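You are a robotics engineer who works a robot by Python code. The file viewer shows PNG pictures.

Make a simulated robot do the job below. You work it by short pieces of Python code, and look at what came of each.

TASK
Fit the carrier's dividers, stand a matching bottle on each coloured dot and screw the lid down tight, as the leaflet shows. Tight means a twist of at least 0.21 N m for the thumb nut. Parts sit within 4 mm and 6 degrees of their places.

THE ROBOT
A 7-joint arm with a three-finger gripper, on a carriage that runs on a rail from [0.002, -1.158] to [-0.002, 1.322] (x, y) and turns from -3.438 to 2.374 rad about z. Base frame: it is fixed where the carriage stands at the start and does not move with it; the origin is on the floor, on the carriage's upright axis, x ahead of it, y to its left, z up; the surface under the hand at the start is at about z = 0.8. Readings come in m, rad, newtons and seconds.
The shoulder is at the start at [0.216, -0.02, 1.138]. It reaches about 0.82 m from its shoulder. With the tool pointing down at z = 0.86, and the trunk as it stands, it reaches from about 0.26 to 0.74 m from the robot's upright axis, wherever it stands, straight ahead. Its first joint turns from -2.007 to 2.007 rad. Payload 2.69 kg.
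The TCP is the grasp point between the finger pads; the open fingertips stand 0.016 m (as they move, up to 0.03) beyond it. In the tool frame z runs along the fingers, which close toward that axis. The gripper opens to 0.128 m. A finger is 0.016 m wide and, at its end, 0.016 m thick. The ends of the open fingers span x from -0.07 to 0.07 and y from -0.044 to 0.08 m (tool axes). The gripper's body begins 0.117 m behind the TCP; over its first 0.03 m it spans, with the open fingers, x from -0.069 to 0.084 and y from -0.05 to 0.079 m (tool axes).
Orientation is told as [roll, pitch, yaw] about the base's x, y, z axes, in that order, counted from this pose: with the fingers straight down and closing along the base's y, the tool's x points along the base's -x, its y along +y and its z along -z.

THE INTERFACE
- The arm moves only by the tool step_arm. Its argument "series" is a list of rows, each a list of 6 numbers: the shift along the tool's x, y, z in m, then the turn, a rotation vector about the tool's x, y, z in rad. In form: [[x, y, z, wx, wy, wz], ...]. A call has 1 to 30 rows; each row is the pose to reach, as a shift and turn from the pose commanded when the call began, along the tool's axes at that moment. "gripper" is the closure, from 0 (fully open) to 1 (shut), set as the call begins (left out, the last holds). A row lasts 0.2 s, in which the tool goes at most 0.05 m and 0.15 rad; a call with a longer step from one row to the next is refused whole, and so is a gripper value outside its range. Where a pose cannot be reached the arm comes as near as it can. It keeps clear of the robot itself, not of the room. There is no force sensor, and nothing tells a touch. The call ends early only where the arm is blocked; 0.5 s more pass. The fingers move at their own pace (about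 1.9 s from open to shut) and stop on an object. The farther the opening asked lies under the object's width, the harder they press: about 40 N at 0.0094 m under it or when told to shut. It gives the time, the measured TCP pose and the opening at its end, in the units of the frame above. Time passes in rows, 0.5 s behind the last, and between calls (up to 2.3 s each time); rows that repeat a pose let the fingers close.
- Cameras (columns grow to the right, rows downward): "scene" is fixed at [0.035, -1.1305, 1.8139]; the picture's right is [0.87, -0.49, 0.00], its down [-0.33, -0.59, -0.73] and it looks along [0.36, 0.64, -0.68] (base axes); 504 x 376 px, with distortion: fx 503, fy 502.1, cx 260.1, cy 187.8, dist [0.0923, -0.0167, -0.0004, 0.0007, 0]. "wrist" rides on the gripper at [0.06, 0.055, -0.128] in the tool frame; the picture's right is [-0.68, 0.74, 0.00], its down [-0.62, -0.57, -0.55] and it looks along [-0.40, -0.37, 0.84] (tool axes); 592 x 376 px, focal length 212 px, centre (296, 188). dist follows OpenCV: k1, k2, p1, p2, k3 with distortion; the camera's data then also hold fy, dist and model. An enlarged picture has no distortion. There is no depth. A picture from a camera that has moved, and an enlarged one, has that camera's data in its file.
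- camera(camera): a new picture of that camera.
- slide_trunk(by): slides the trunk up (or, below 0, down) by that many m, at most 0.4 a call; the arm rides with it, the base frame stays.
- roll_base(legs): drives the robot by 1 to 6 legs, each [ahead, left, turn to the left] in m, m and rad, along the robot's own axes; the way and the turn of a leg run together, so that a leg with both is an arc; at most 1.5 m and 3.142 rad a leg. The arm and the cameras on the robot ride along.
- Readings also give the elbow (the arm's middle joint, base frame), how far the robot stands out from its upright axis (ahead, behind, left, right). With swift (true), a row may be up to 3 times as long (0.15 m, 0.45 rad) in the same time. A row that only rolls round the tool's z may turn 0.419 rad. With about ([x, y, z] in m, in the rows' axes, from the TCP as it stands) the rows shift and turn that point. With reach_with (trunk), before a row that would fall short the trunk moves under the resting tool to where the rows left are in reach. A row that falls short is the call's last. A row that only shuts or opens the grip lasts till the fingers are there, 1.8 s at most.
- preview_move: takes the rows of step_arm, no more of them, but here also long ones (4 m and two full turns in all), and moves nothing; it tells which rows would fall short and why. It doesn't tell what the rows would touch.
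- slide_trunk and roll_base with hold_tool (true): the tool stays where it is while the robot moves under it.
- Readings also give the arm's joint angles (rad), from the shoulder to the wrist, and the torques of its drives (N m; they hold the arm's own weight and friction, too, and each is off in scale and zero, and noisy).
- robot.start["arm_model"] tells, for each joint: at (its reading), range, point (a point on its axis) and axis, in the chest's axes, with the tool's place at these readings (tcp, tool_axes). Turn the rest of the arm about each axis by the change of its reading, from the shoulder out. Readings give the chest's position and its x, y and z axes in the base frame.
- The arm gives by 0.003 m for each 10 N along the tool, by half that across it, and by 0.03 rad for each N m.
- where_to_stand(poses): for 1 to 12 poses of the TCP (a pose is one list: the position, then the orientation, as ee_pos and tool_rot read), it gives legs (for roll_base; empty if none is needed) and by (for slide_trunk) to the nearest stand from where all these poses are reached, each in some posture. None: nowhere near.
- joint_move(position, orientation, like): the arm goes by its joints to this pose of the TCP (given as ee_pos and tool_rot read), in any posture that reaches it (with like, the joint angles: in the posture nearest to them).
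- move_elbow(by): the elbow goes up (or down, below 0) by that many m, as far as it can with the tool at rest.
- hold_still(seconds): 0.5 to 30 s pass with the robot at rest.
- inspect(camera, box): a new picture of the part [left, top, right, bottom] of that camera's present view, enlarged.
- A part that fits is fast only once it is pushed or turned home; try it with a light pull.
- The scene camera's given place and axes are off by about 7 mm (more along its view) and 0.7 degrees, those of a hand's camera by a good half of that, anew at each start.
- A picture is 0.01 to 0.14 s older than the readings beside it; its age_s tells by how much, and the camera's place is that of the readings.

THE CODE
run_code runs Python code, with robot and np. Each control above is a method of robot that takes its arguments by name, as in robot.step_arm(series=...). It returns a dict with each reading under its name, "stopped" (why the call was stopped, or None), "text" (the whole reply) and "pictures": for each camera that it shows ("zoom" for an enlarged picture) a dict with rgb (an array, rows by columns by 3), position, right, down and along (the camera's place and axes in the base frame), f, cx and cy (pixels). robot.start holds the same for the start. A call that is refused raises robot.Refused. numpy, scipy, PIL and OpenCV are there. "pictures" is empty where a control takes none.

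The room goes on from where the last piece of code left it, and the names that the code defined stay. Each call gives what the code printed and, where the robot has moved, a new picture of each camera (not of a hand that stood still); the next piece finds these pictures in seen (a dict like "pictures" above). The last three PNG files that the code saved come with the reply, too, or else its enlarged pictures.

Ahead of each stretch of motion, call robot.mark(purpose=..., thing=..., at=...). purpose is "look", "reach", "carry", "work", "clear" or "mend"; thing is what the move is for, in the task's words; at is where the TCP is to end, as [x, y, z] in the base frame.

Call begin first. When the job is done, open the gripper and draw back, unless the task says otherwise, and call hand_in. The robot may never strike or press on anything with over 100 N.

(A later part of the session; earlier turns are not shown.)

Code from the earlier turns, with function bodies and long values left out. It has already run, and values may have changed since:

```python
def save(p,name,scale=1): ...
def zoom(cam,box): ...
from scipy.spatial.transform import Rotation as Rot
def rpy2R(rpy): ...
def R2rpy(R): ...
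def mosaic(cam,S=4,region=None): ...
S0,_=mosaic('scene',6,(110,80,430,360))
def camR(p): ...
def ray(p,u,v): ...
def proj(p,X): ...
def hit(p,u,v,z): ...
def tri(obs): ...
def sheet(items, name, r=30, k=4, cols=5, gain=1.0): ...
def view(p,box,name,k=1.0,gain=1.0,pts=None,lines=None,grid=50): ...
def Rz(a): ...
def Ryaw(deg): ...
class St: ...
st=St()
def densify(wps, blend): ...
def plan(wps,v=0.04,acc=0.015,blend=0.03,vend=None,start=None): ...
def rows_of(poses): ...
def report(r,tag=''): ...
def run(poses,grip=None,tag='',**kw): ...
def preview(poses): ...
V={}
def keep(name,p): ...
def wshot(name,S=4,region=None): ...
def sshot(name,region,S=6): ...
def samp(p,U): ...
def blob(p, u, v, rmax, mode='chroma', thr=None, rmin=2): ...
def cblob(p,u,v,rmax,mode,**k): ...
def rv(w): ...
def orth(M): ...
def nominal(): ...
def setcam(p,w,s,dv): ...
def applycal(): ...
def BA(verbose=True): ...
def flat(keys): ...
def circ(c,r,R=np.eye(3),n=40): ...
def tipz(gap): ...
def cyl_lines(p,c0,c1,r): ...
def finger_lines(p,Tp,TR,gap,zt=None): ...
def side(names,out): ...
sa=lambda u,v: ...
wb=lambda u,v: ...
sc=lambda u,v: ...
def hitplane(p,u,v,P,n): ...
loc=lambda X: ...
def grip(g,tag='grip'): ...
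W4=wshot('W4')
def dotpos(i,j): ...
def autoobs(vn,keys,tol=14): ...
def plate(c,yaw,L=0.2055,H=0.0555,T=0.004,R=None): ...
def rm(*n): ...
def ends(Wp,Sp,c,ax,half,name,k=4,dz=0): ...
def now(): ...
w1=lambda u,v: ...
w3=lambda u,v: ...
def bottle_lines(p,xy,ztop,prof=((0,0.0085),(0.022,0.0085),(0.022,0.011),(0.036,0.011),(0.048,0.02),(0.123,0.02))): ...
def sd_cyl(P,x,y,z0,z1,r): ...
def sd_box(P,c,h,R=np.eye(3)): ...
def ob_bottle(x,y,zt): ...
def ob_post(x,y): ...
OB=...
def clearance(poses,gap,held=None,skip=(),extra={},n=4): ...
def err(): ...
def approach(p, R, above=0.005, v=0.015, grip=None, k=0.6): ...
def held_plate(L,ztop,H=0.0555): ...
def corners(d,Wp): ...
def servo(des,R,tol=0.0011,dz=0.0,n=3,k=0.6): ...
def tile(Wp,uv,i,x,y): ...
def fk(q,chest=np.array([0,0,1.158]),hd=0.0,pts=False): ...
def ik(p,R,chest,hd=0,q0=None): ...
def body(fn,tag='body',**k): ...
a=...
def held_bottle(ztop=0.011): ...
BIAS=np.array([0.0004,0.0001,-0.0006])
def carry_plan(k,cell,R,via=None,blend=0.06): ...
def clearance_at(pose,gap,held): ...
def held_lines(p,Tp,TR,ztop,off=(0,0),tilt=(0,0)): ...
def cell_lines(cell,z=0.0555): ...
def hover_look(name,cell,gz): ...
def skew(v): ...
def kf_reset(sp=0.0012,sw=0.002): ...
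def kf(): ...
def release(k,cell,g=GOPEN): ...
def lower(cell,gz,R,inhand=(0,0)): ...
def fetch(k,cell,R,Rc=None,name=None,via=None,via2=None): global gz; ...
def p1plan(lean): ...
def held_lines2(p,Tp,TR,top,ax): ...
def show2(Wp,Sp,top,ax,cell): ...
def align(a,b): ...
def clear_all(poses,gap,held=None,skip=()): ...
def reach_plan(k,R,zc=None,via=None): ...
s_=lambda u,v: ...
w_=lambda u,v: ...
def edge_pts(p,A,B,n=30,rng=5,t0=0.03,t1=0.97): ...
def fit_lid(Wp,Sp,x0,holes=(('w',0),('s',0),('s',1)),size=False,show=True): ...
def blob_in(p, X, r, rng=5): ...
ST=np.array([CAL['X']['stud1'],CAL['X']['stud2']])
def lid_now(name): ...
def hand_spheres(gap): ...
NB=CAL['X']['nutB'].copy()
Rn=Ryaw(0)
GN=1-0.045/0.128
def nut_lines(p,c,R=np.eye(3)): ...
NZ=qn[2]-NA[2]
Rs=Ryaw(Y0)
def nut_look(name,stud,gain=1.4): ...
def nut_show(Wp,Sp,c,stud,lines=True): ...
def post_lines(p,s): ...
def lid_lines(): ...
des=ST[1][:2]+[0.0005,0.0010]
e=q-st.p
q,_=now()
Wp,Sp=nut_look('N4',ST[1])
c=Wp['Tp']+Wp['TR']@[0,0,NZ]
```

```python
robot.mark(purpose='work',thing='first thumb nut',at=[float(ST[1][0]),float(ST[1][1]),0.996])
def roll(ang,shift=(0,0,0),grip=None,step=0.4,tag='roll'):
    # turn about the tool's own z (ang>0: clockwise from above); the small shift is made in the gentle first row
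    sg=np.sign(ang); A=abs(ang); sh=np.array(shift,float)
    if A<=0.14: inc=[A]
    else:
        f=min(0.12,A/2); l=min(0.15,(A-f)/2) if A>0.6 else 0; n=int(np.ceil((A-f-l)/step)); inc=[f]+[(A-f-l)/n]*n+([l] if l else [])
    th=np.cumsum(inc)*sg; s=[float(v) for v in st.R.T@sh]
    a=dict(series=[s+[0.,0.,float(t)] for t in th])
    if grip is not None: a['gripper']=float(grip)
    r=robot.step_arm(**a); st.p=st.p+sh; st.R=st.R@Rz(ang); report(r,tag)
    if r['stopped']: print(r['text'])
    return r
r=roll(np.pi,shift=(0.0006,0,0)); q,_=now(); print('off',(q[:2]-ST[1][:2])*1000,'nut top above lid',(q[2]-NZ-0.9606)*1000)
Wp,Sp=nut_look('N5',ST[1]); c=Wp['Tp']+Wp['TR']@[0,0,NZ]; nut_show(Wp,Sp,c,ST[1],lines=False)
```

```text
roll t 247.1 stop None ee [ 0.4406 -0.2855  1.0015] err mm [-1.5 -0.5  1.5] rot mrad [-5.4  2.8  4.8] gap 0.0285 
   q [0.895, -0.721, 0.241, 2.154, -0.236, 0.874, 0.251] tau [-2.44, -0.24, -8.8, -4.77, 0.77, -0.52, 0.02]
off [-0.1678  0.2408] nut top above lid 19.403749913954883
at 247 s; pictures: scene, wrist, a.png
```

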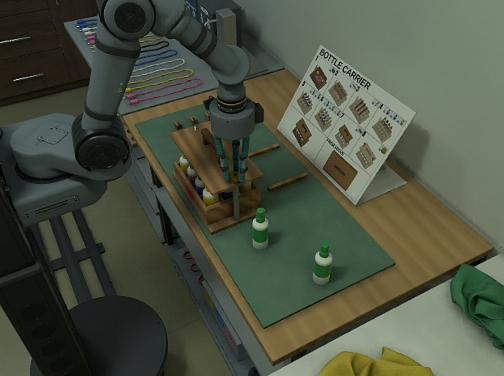

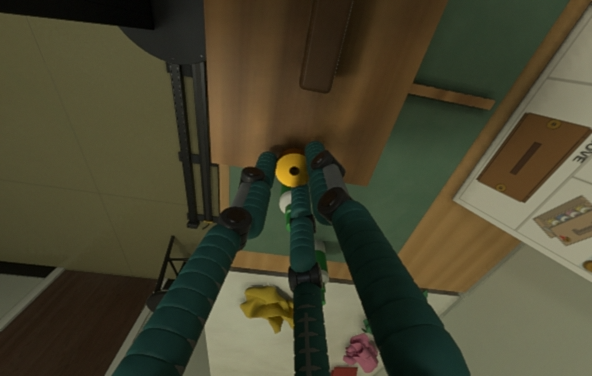

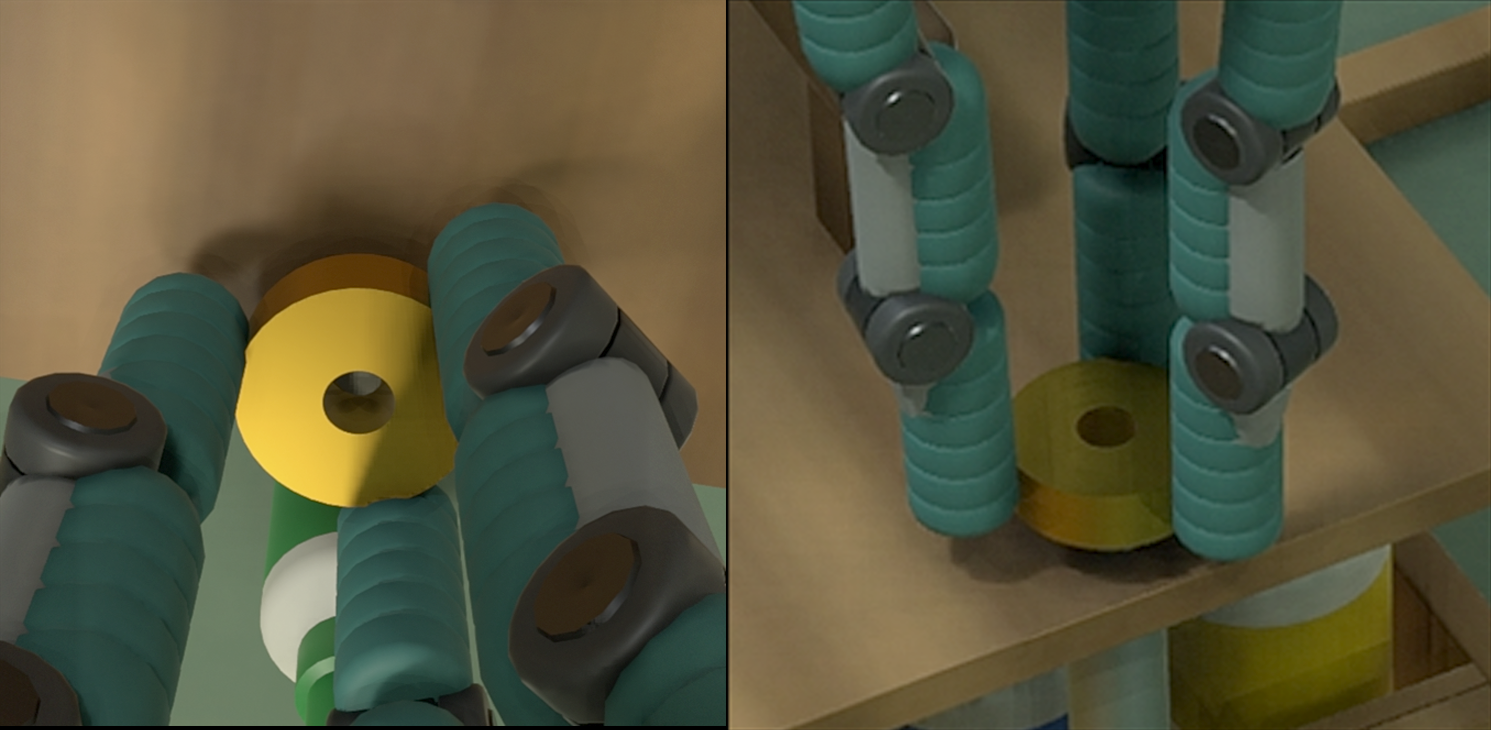

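```python
Sx=sshot('Sx',(150,140,200,185)); applycal()
view(Sx,(0,0,300,270),'t1.png',2.5,gain=1.6,grid=0)
view(S0,(300,430,420,540),'t2.png',6,gain=2.0,grid=0); side(['t1.png','t2.png'],'a.png')
ims=[]
for n in('N3s','N4s','N5s'):
    view(V[n],(80,105,185,210),n+'.png',4.8,gain=1.8,grid=10); ims.append(n+'.png')
side(ims,'b.png'); rm(*ims,'t1.png','t2.png')
view(V['W12'],(1040,110,1240,310),'t1.png',3.5,gain=1.8,grid=0); view(W4,(360,0,600,160),'t2.png',3.5,gain=1.5,grid=0); side(['t1.png','t2.png'],'c.png'); rm('t1.png','t2.png')
```

```text
at 247 s; pictures: a.png, b.png, c.png
```

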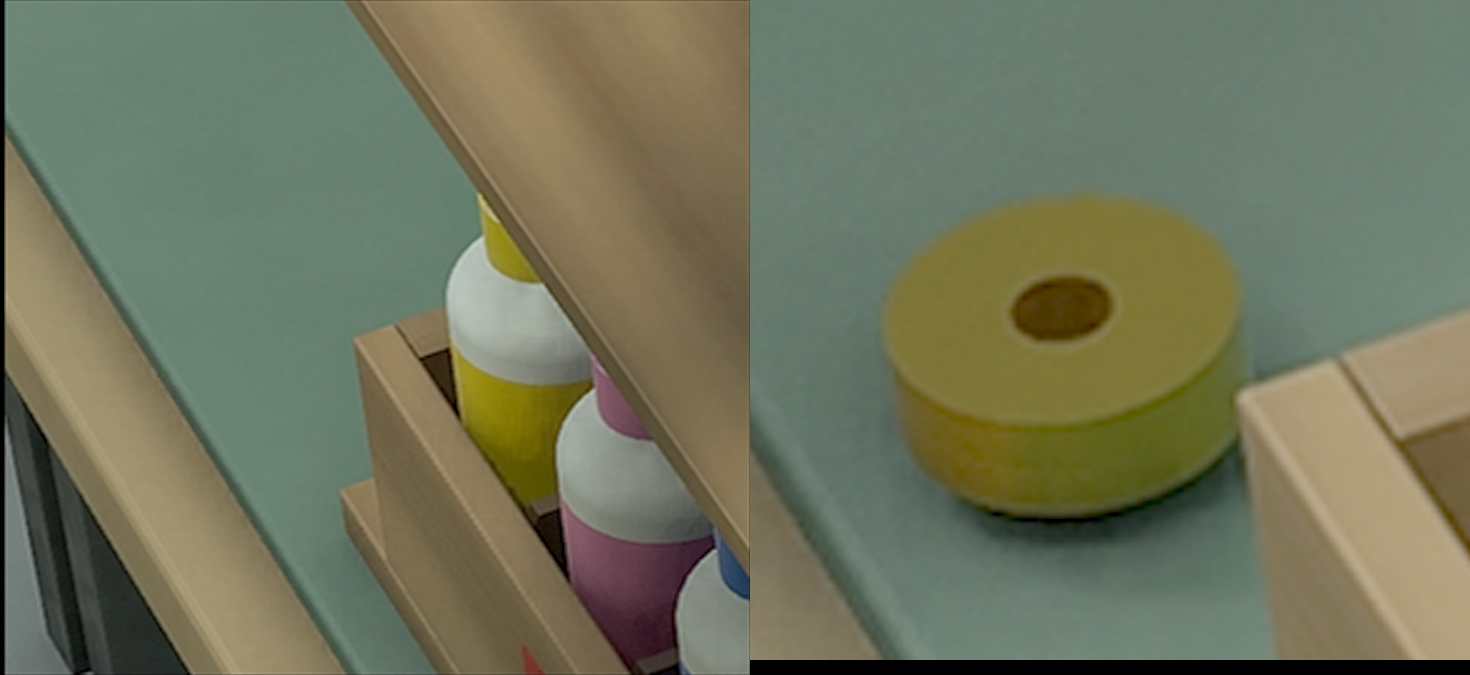

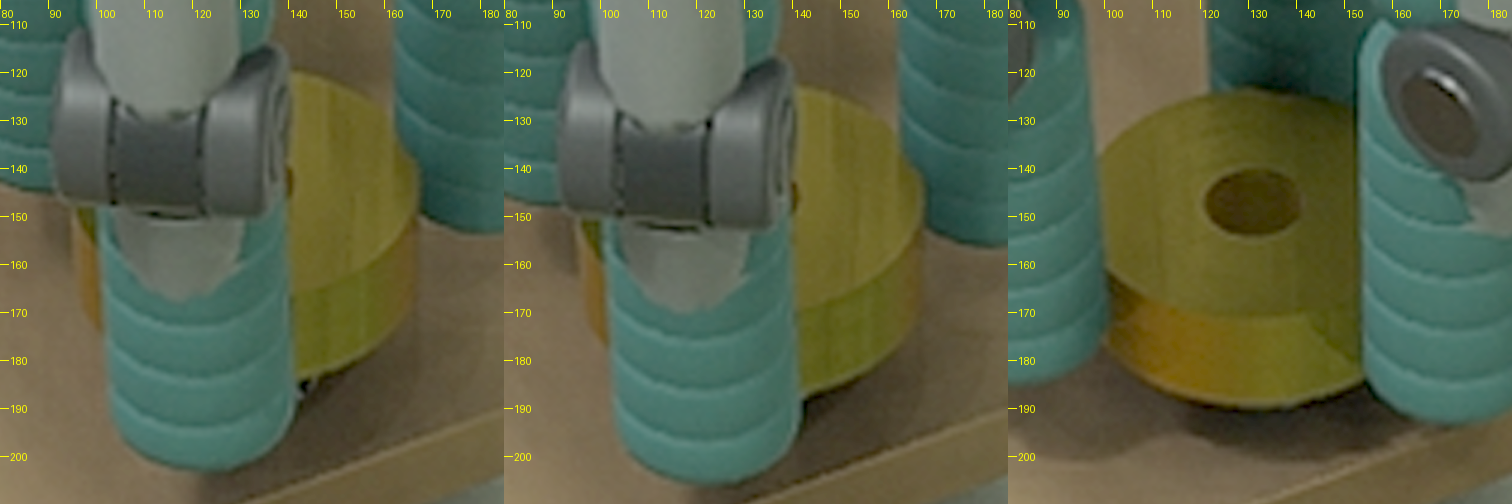

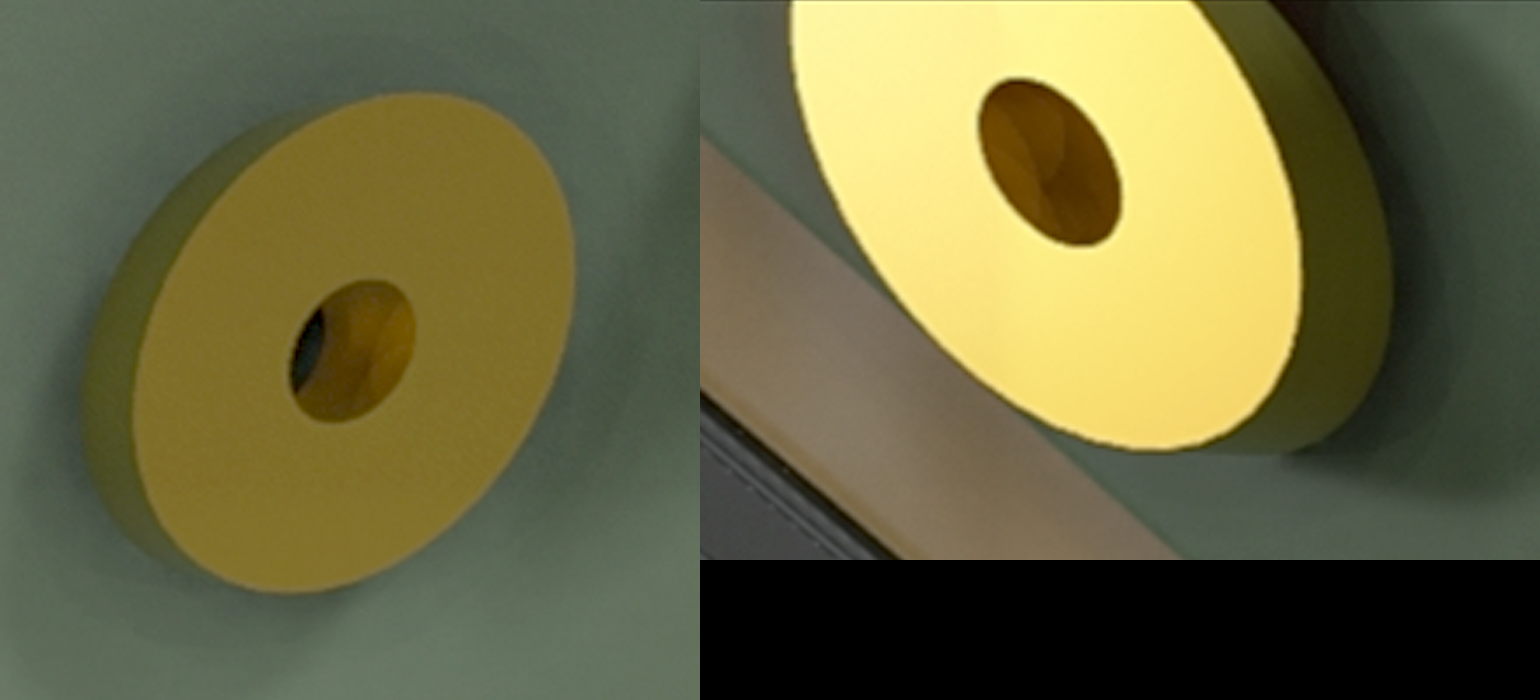

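```python
def nut_h(Sp,stud,z0):
    # fit the nut's hole in the scene view; return (sideways mm, top above the lid mm) taking it to be on the stud's axis in depth
    X=np.array([stud[0],stud[1],z0]); u,v,r_=blob_in(Sp,X,0.0042,rng=3)
    n=np.r_[(Sp['position']-X)[:2],0]; n/=np.linalg.norm(n); Y=hitplane(Sp,u,v,X,n)
    return round(float((Y-X)@np.cross([0,0,1],n))*1000,2),round(float(Y[2]-0.9606)*1000,2),round(r_*1000,2)
print('after 0.5 turn',nut_h(Sp,ST[1],0.9795))
r=roll(2.6,shift=(-0.0005,0,-0.0006)); q,_=now(); print('off',(q[:2]-ST[1][:2])*1000,'nut top above lid',(q[2]-NZ-0.9606)*1000)
Wp,Sp=nut_look('N6',ST[1]); c=Wp['Tp']+Wp['TR']@[0,0,NZ]; nut_show(Wp,Sp,c,ST[1],lines=False); print(nut_h(Sp,ST[1],0.979))
```

```text
after 0.5 turn (-0.06, 19.81, np.float64(4.32))
roll t 249.0 stop None ee [ 0.4405 -0.2855  1.001 ] err mm [-1.1 -0.5  1.6] rot mrad [-4.   0.4  5.6] gap 0.0285 
   q [0.56, -0.213, 0.171, 2.258, -0.222, 0.829, 2.69] tau [-2.33, -0.38, -7.66, -4.12, 0.58, -0.02, 0.05]
off [-0.4124  0.4047] nut top above lid 19.535988516222623
(-0.24, 19.29, np.float64(4.15))
at 249 s; pictures: scene, wrist, a.png
```

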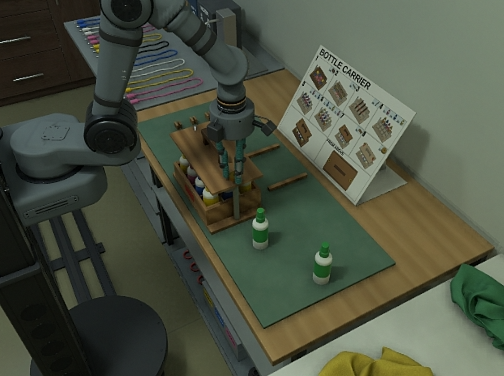

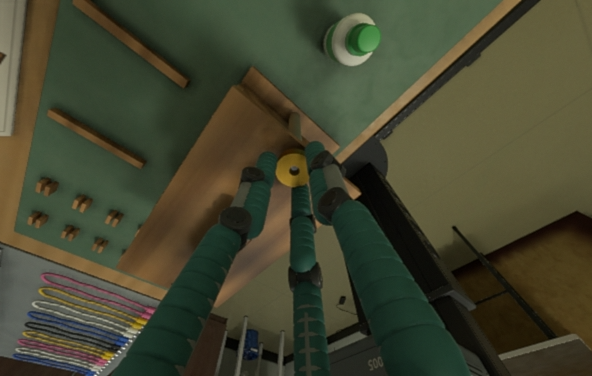

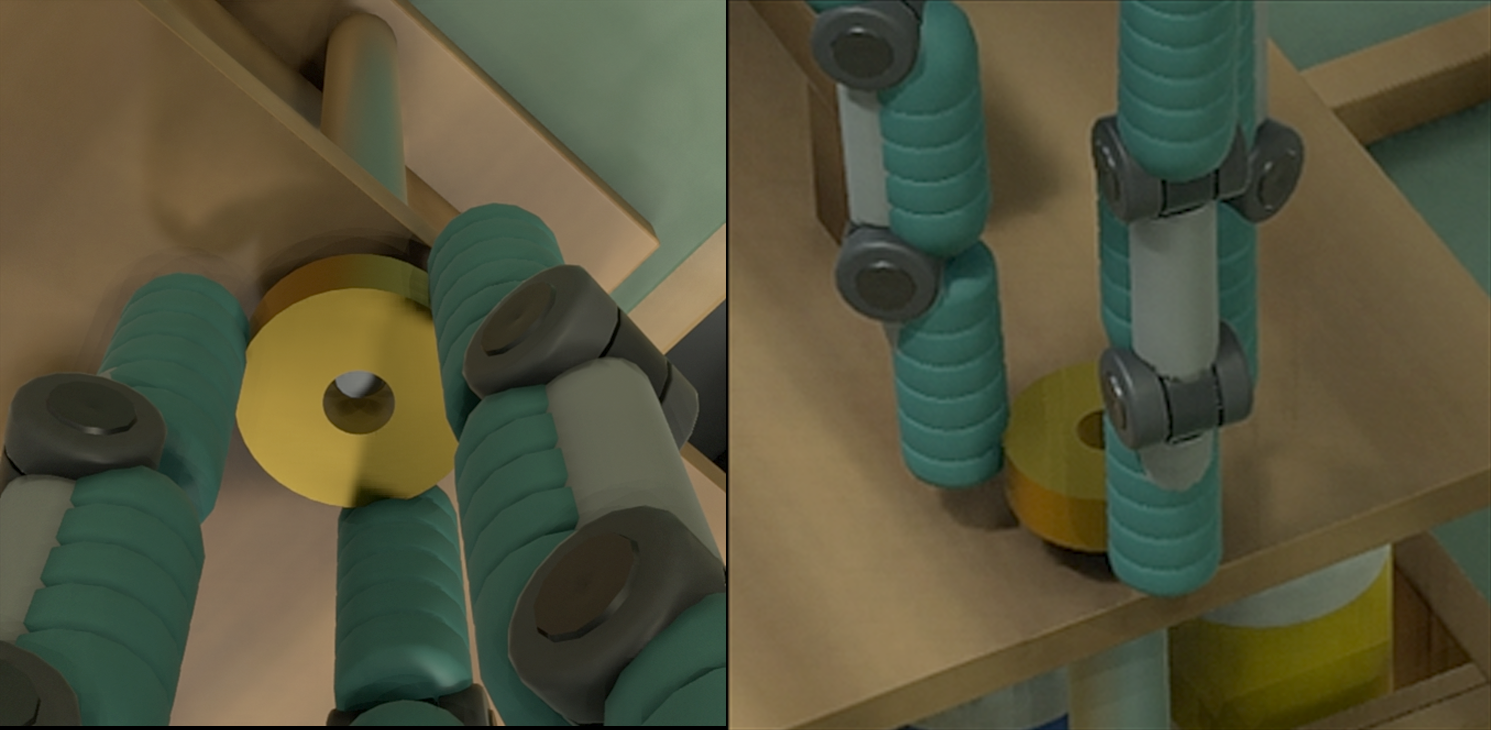

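```python
GUN=1-0.039/0.128
def stroke(ang,grip,shift=(0,0,0),step=0.41,tag='stroke'):
    # first row: only the fingers move; then a roll about the tool's z
    sg=np.sign(ang); A=abs(ang); sh=np.array(shift,float)
    f=0.12; l=0.15; n=int(np.ceil((A-f-l)/step)); inc=[f]+[(A-f-l)/n]*n+[l]
    th=np.cumsum(inc)*sg; s=[float(v) for v in st.R.T@sh]
    r=robot.step_arm(series=[[0.]*6]+[s+[0.,0.,float(t)] for t in th],gripper=float(grip))
    st.p=st.p+sh; st.R=st.R@Rz(ang); report(r,tag)
    if r['stopped']: print(r['text'])
    return r
AXIS=np.array([0.4406,-0.2856])
def back(top,axis,ang=5.74):
    tgt=np.r_[axis,0.9606+top+NZ]-BIAS
    r=stroke(-ang,GUN,shift=tgt-st.p,tag='back'); q,_=now(); d=q-tgt-BIAS; print('   free off mm',np.round(d*1000,1)); return d
d=back(0.0193,AXIS)
Wp,Sp=nut_look('N7',ST[1]); c=Wp['Tp']+Wp['TR']@[0,0,NZ]; nut_show(Wp,Sp,c,ST[1],lines=False); print(nut_h(Sp,ST[1],0.9798))
```

```text
back t 253.0 stop None ee [ 0.4403 -0.2857  1.0014] err mm [ 0.1  0.  -0.2] rot mrad [-1.4 -0.2  1.8] gap 0.0387 
   q [1.119, -1.014, 0.311, 2.039, -0.246, 0.923, -2.834] tau [-0.89, 0.18, -10.61, -5.04, -0.07, 0.17, -0.03]
   free off mm [ 0.6 -0.5 -0.1]
(-0.21, 19.48, np.float64(4.55))
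at 253 s; pictures: scene, wrist, a.png
```

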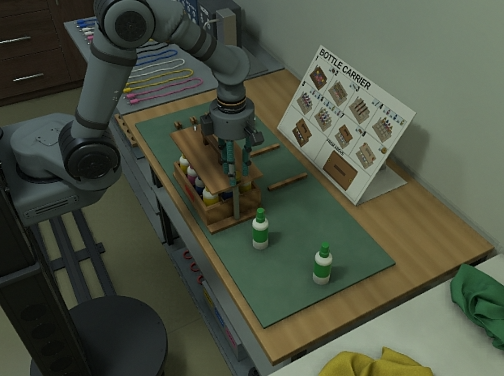

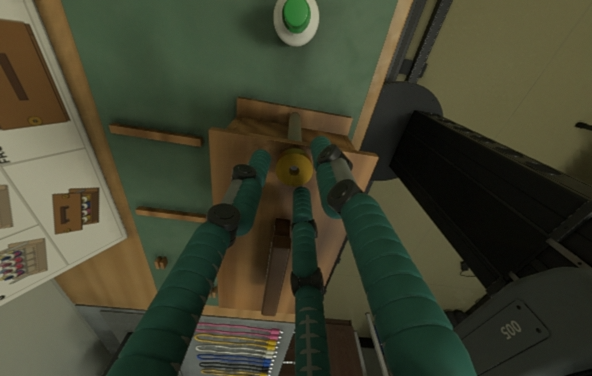

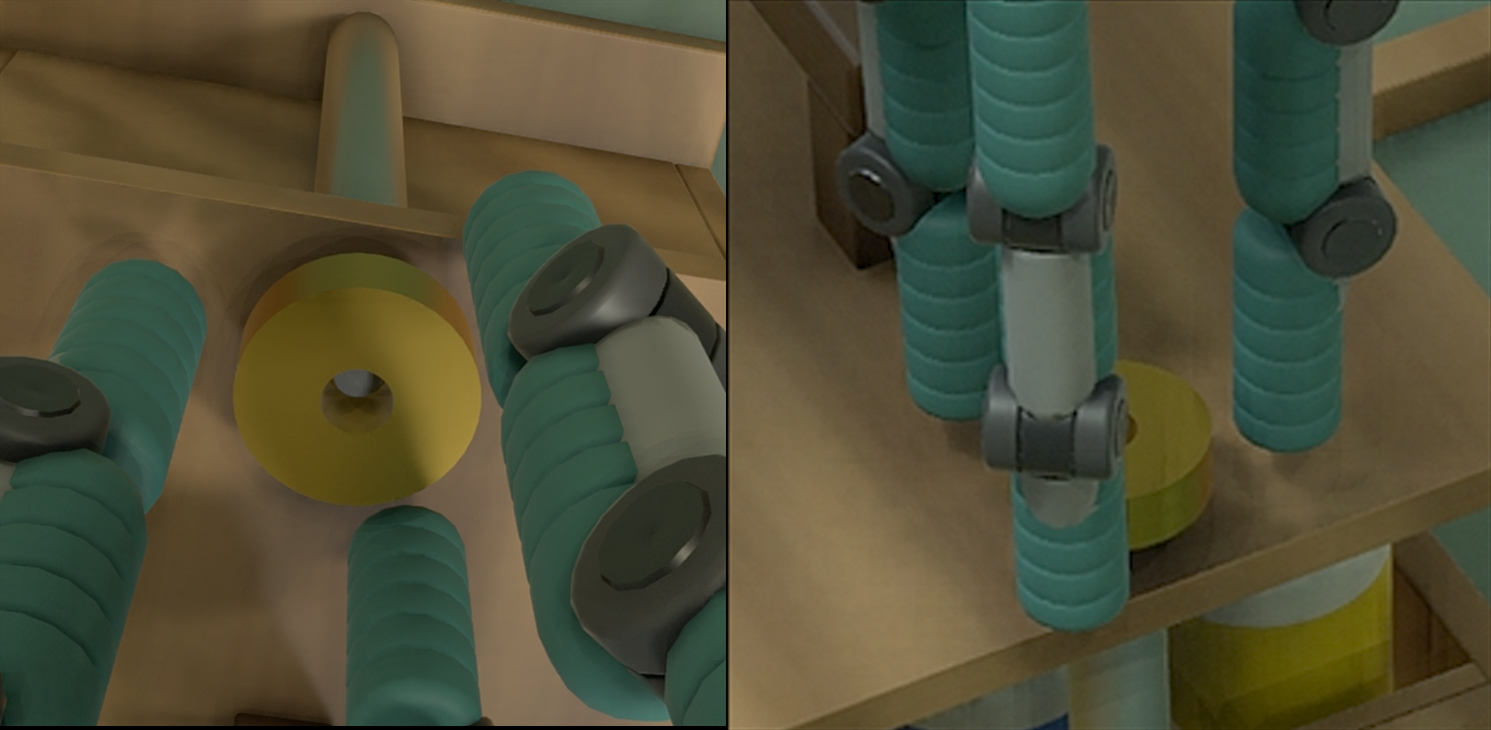

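```python
GRUN=1-0.026/0.128
def fwd(name,stud,top,ang=5.74,grip=GRUN):
    r=stroke(ang,grip,shift=(0,0,-0.0009*ang/5.74),tag='fwd')
    Wp,Sp=nut_look(name,stud); h=nut_h(Sp,stud,0.9606+top-0.00125*ang/6.283); q,_=now()
    print('   nut',h,'tcp-based top',round((q[2]-NZ-0.9606)*1000,1),'tau7',r['joint torques'][6]); return h[1]/1000,Wp,Sp,r
top,Wp,Sp,r=fwd('N8',ST[1],0.0193)
assert 0.0176<top<0.0187 and abs(r['joint torques'][6])<0.2
back(top,AXIS)
top,Wp,Sp,r=fwd('N9',ST[1],top)
nut_show(Wp,Sp,c,ST[1],lines=False)
```

```text
fwd t 257.2 stop None ee [ 0.4412 -0.2857  0.9987] err mm [ 1.  0. -2.] rot mrad [ 4.7 -3.5 -1.4] gap 0.0288 
   q [0.552, -0.185, 0.168, 2.267, -0.204, 0.82, 2.67] tau [-0.13, 0.77, -9.64, -4.8, -0.57, 0.01, 0.1]
   nut (-0.3, 18.19, np.float64(4.14)) tcp-based top 17.3 tau7 0.1
back t 261.5 stop None ee [ 0.4383 -0.2846  0.9993] err mm [-1.9  1.1 -1.2] rot mrad [ 1.6 -6.2  1.8] gap 0.0395 
   q [1.096, -0.986, 0.298, 2.063, -0.237, 0.902, -2.836] tau [-1.22, 0.44, -10.48, -4.72, -0.06, 0.03, -0.03]
   free off mm [-1.2  0.5 -0.6]
fwd t 265.8 stop None ee [ 0.4392 -0.2863  0.9982] err mm [-1.  -0.6 -1.4] rot mrad [-0.5 -5.  -2.4] gap 0.0289 
   q [0.576, -0.232, 0.169, 2.271, -0.208, 0.808, 2.7] tau [0.51, 0.82, -8.34, -3.39, -0.14, 0.61, 0.06]
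   nut (-0.46, 16.99, np.float64(4.09)) tcp-based top 16.0 tau7 0.06
at 266 s; pictures: scene, wrist, a.png
```

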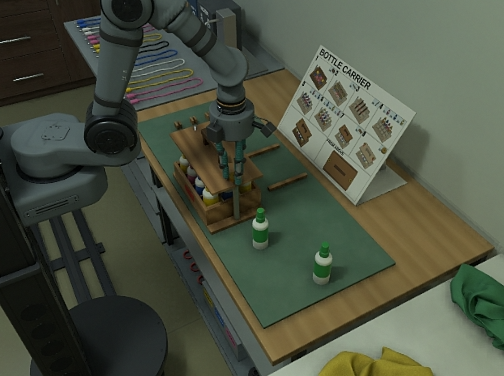

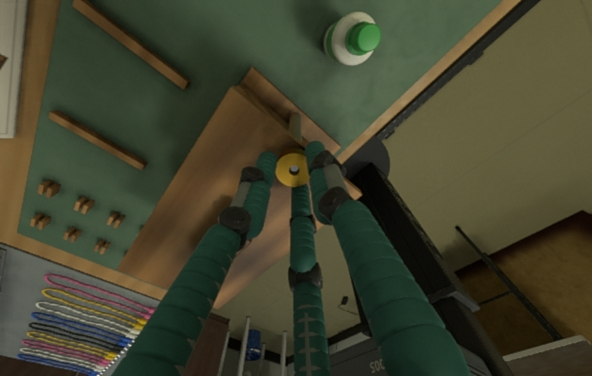

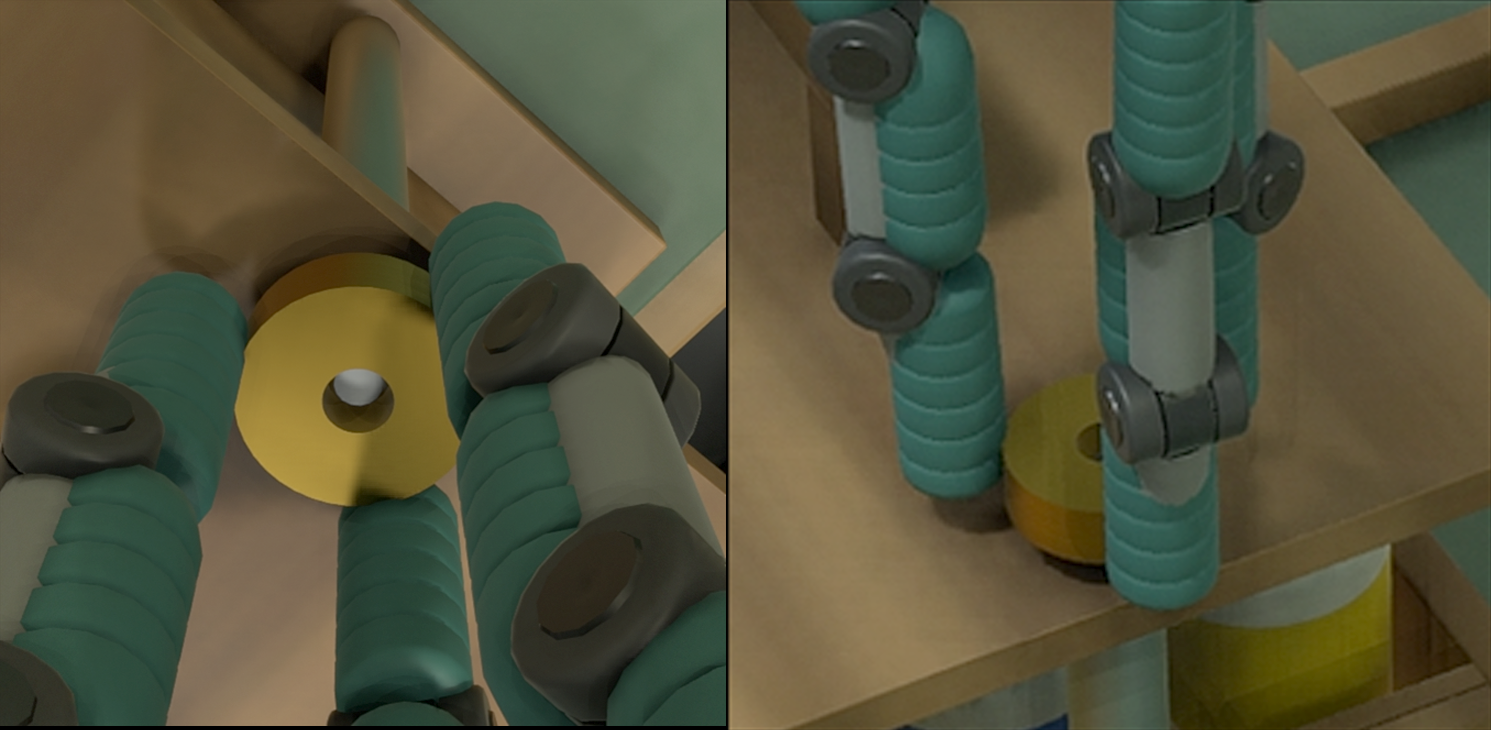

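```python
back(top,AXIS)
top,Wp,Sp,r=fwd('N10',ST[1],top)
if abs(r['joint torques'][6])<0.18 and top>0.0153:
    back(top,AXIS)
    top,Wp,Sp,r=fwd('N11',ST[1],top)
nut_show(Wp,Sp,c,ST[1],lines=False)
```

```text
back t 269.9 stop None ee [ 0.4398 -0.2857  0.9982] err mm [-0.4  0.  -1.1] rot mrad [ 2.4 -1.8  8.8] gap 0.0397 
   q [1.105, -0.997, 0.305, 2.058, -0.237, 0.908, -2.843] tau [-0.65, 0.26, -10.49, -4.91, -0.01, 0.1, 0.02]
   free off mm [-1.4  0.2  0. ]
fwd t 274.1 stop None ee [ 0.4404 -0.2845  0.9968] err mm [ 0.2  1.2 -1.6] rot mrad [-1.7 -6.9 -1.4] gap 0.0286 
   q [0.576, -0.232, 0.171, 2.271, -0.208, 0.808, 2.7] tau [-1.2, 0.56, -9.14, -4.14, 0.03, -0.04, 0.05]
   nut (-0.11, 15.76, np.float64(4.35)) tcp-based top 15.3 tau7 0.05
back t 278.1 stop None ee [ 0.4396 -0.2862  0.9962] err mm [-0.6 -0.5 -1.9] rot mrad [ 0.8 -0.6  5.8] gap 0.0394 
   q [1.105, -0.997, 0.314, 2.054, -0.237, 0.901, -2.836] tau [-0.68, 0.45, -10.45, -4.79, 0.08, 0.11, -0.01]
   free off mm [-0.4 -0.3 -1. ]
fwd t 282.1 stop None ee [ 0.4393 -0.2858  0.996 ] err mm [-0.9 -0.1 -1.2] rot mrad [ 0.5 -5.1 -2.4] gap 0.029 
   q [0.6, -0.269, 0.178, 2.267, -0.208, 0.806, 2.716] tau [-1.09, 0.27, -8.74, -3.99, 0.1, 0.58, 0.01]
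   nut (-0.58, 15.21, np.float64(4.01)) tcp-based top 14.8 tau7 0.01
at 282 s; pictures: scene, wrist, a.png
```

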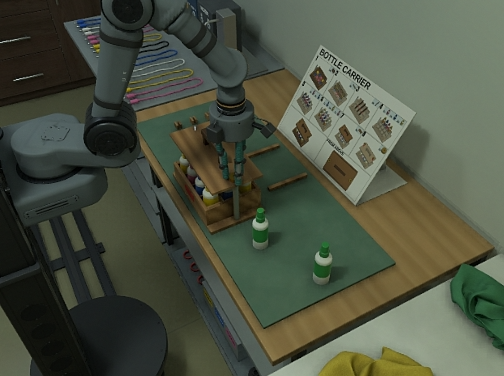

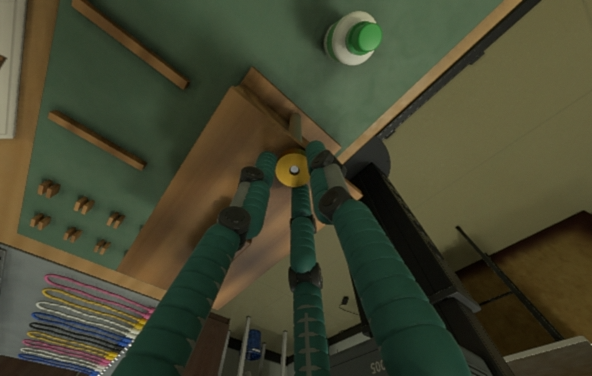

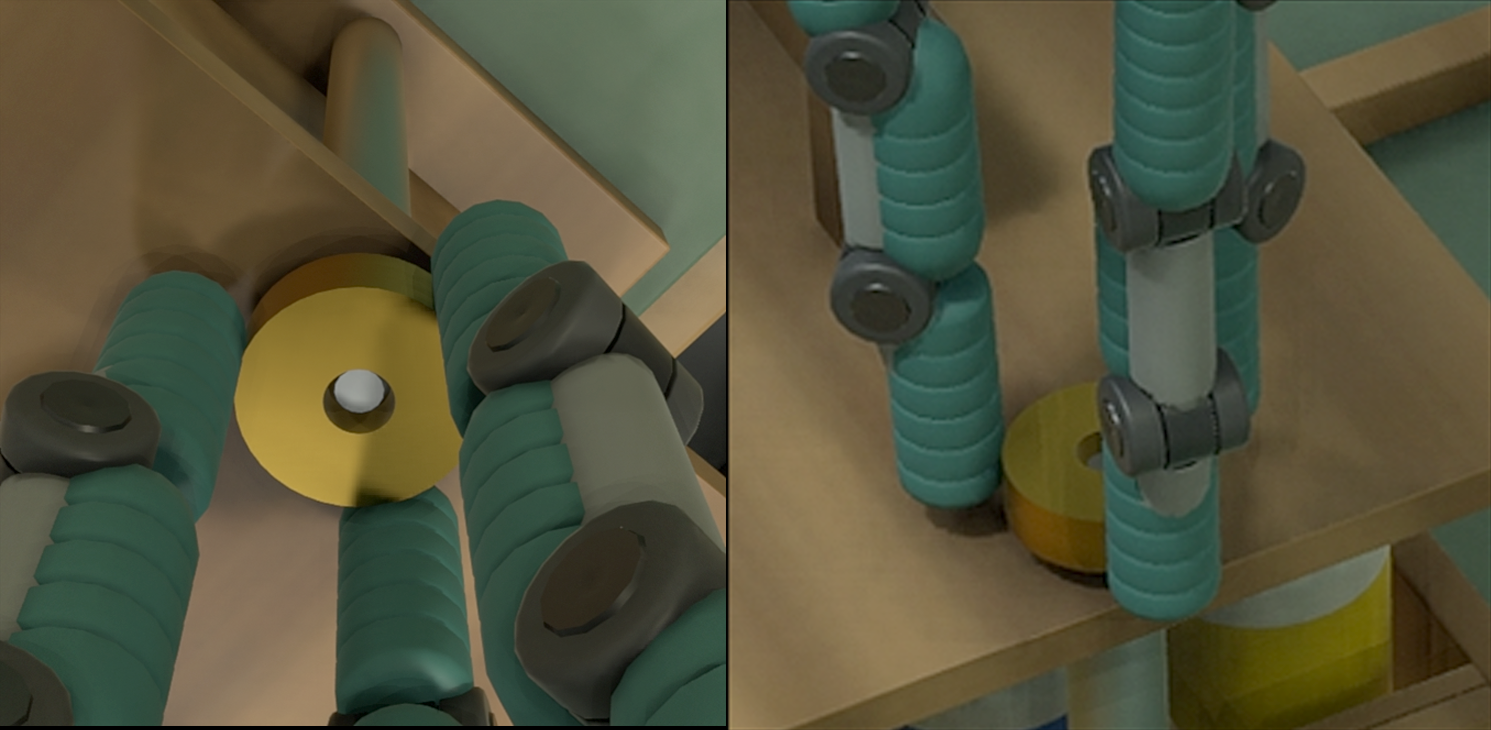

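```python
ims=[]
for n in('N6','N8','N9','N10','N11'):
    view(V[n+'s'],(88,118,138,212),n+'.png',6,gain=1.8,grid=10); ims.append(n+'.png')
side(ims,'a.png'); rm(*ims)
ims=[]
for n in('N6','N8','N9','N10','N11'):
    view(V[n],(286,320,366,410),n+'.png',3.8,gain=1.5,grid=10); ims.append(n+'.png')
side(ims,'b.png'); rm(*ims)
def nut_fit(Sp,stud,z0):
    X=np.array([stud[0],stud[1],z0]); u,v,r_=blob_in(Sp,X,0.0149,rng=2.5)
    n=np.r_[(Sp['position']-X)[:2],0]; n/=np.linalg.norm(n); Y=hitplane(Sp,u,v,X,n)
    return round(float((Y-X)@np.cross([0,0,1],n))*1000,2),round(float(Y[2]-0.9606)*1000,2),round(float(r_)*1000,2)
for n,t in(('N6',19.3),('N8',18.2),('N9',17),('N10',15.8),('N11',14.8)): print(n,nut_fit(V[n+'s'],ST[1],0.9606+t/1000))
```

```text
N6 (0.11, 19.31, 15.03)
N8 (0.35, 18.06, 15.27)
N9 (0.3, 16.91, 15.14)
N10 (-0.37, 15.8, 14.85)
N11 (-0.19, 15.25, 14.99)
at 282 s; pictures: a.png, b.png
```

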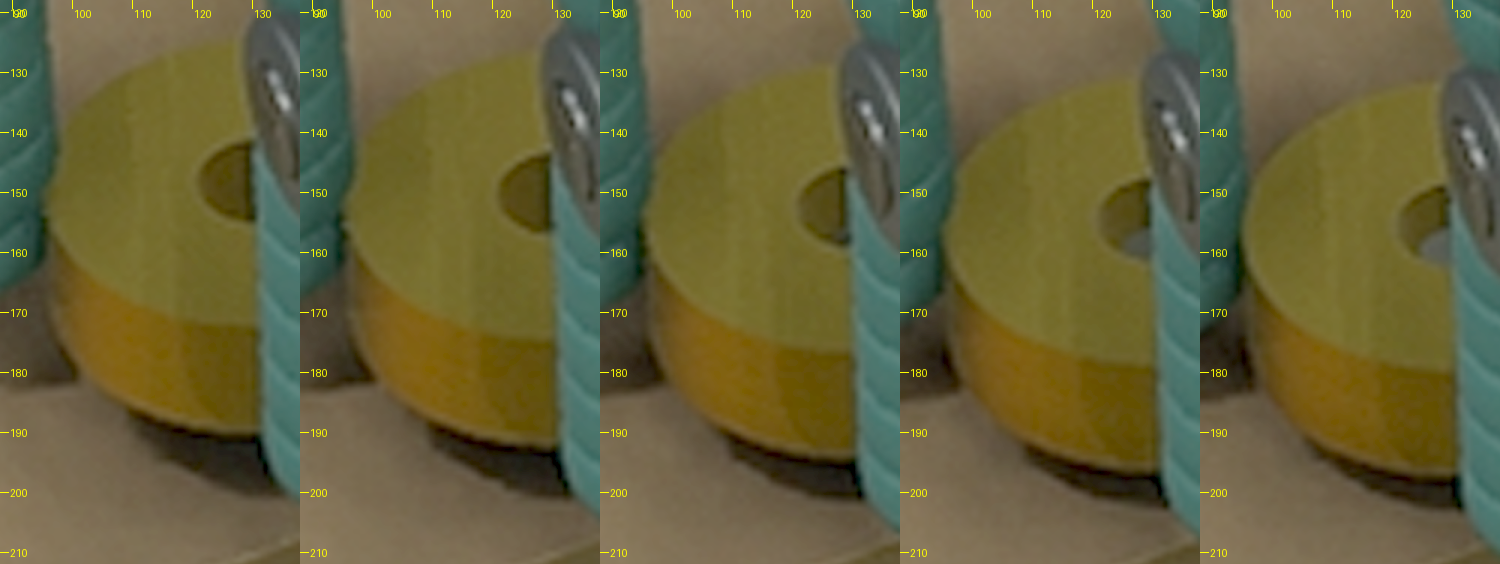

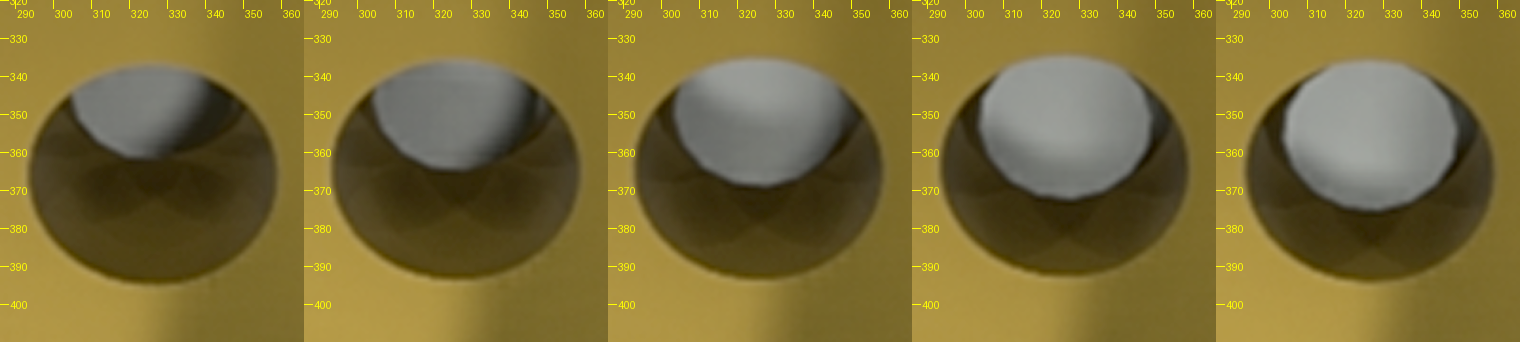

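```python
def yawerr():
    q,Rq=now(); return -Rot.from_matrix(Rq@st.R.T).as_rotvec()[2]*1000   # + = further clockwise than asked
def twist(a,grip=None):
    rows=[[0.,0.,0.,0.,0.,float(a)]]
    if grip is not None: r=robot.step_arm(series=[[0.]*6]+rows,gripper=float(grip))
    else: r=robot.step_arm(series=rows)
    st.R=st.R@Rz(a); st.last=r; print('twist',a,'t',r['t'],'tau',r['joint torques'],'q7',r['joint angles'][6],'lag mrad',round(-yawerr(),1),'gap',r['finger_gap'],r['stopped']); return r
r=twist(0.02,grip=1-0.022/0.128)
if r['joint torques'][6]<0.25: r=twist(0.03)
if r['joint torques'][6]<0.25: r=twist(0.04)
```

```text
twist 0.02 t 283.1 tau [-1.17, 0.77, -8.76, -4.48, 0.12, 0.18, 0.16] q7 2.724 lag mrad 6.4 gap 0.029 None
twist 0.03 t 283.6 tau [-1.39, 0.54, -8.41, -3.71, 0.11, 0.16, 0.15] q7 2.752 lag mrad 6.2 gap 0.0287 None
twist 0.04 t 284.0 tau [-0.4, 0.94, -7.72, -2.91, 0.07, 0.6, 0.22] q7 2.787 lag mrad 7.8 gap 0.0287 None
at 284 s; pictures: scene, wrist
```

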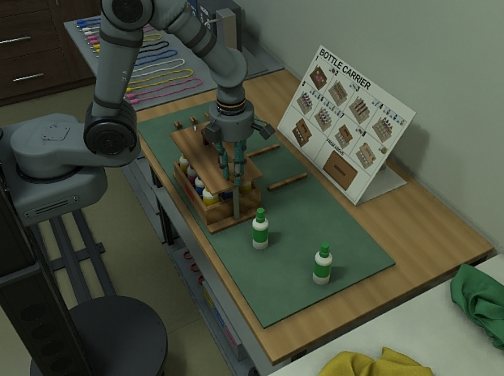

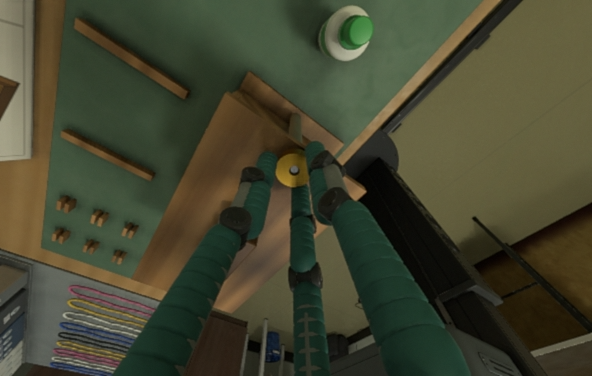

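```python
r=twist(0.07,grip=1-0.018/0.128)
if r['joint torques'][6]<0.36: r=twist(0.07)
Wp,Sp=nut_look('N12',ST[1]); print(nut_fit(Sp,ST[1],0.9758)); nut_show(Wp,Sp,c,ST[1],lines=False)
```

```text
twist 0.07 t 284.7 tau [-0.15, 0.85, -8.02, -3.31, 0.1, 0.85, 0.39] q7 2.841 lag mrad 14.7 gap 0.0287 None
(-0.19, 15.29, 15.0)
at 285 s; pictures: scene, wrist, a.png
```

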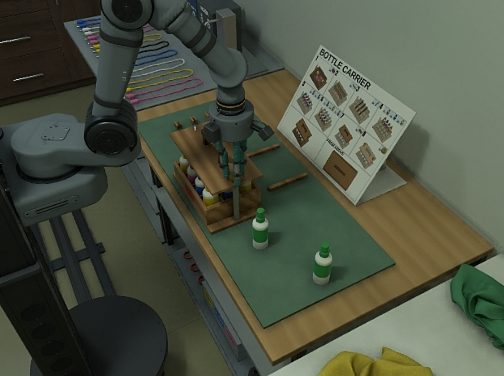

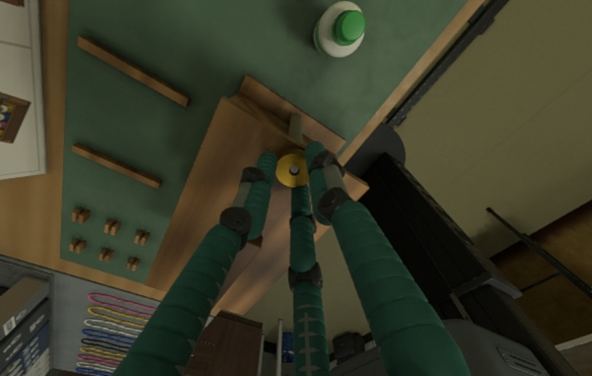

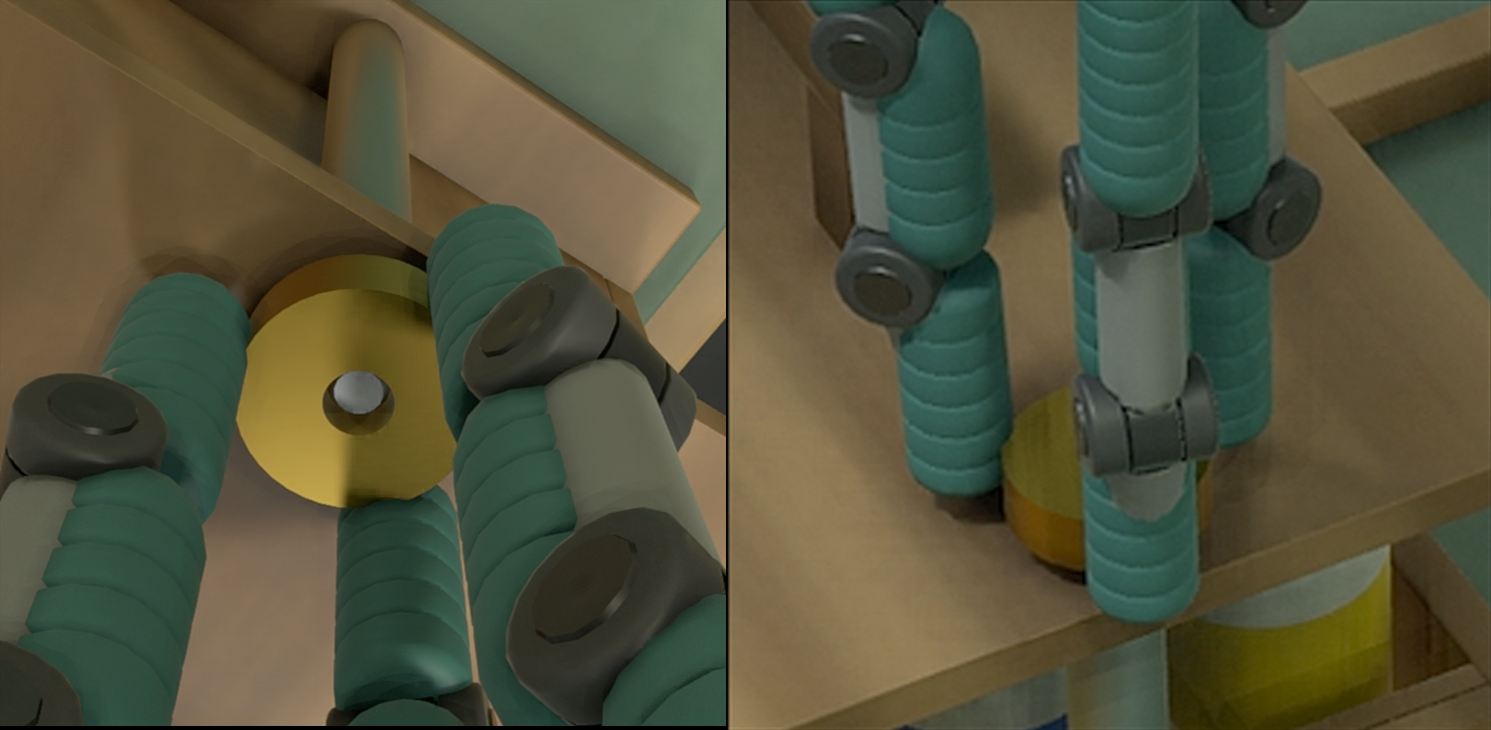

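```python
robot.mark(purpose='clear',thing='first thumb nut',at=[float(ST[1][0]),float(ST[1][1]),1.04])
r=run([(st.p.copy(),st.R.copy())],grip=GN,tag='open')
print('yaw now',np.degrees(R2rpy(st.R)[2]))
OB['nut1']=lambda P:sd_cyl(P,ST[1][0],ST[1][1],0.96,0.9755,0.015)
robot.mark(purpose='reach',thing='second thumb nut',at=[float(NB[0]),float(NB[1]),0.846])
g=np.array([NB[0]+0.0003,NB[1]+0.002,0.8525])-BIAS
P=plan([([st.p[0],st.p[1],1.04],Ryaw(-190)),([0.47,-0.13,1.06],Ryaw(-105)),([g[0],g[1]+0.008,1.045],Ryaw(-20)),([g[0],g[1]+0.008,0.93],Rn),(g,Rn)],v=0.048,acc=0.014,blend=[0.025,0.04,0.04,0.02],vend=0.006)
c=clearance(P,0.045); pv=preview(P); print(c,pv,len(P)); assert c[0][1]>3 and pv.startswith('every') and len(P)<=30
r=run(P); kf()
W35=wshot('W35',6,(220,90,380,240)); S35=sshot('S35',(160,90,260,215)); applycal()
def nut_lines(p,c,R=np.eye(3)): 
    c=np.array(c); a=R[:,2]
    return [circ(c,0.015,R),circ(c,0.0042,R),circ(c-a*0.01,0.015,R)]
view(W35,(0,0,960,900),'t1.png',0.85,gain=1.3,grid=0,lines=nut_lines(W35,NB)); view(S35,(0,0,600,750),'t2.png',1.1,gain=1.5,grid=0,pts=[ST[0],ST[1]]); side(['t1.png','t2.png'],'a.png'); rm('t1.png','t2.png'); print(W35['Tp'])
a=blob_in(W35,NB,0.015,rng=8); nb=hit(W35,a[0],a[1],NB[2]); print(nb,a[2],NB)
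```

```text
open t 285.5 stop None ee [ 0.4379 -0.2859  0.9956] err mm [-2.3 -0.2 -1.6] rot mrad [ 3.4  1.1 -4.4] gap 0.0448 
   q [0.576, -0.225, 0.178, 2.269, -0.204, 0.81, 2.852] tau [-1.37, 0.08, -8.52, -4.68, -0.06, 0.17, 0.02]
yaw now 164.86364854389282
[('nut1', 7.0, 0), ('lid', 9.9, 30), ('post1', 15.6, 30), ('handle', 16.6, 5), ('post2', 18.5, 0)] every row is in reach 31
Traceback (most recent call last):
  File "code91", line 9, in <module>
    c=clearance(P,0.045); pv=preview(P); print(c,pv,len(P)); assert c[0][1]>3 and pv.startswith('every') and len(P)<=30
                                                                    ^^^^^^^^^^^^^^^^^^^^^^^^^^^^^^^^^^^^^^^^^^^^^^^^^^^
AssertionError
at 286 s; pictures: scene, wrist
```

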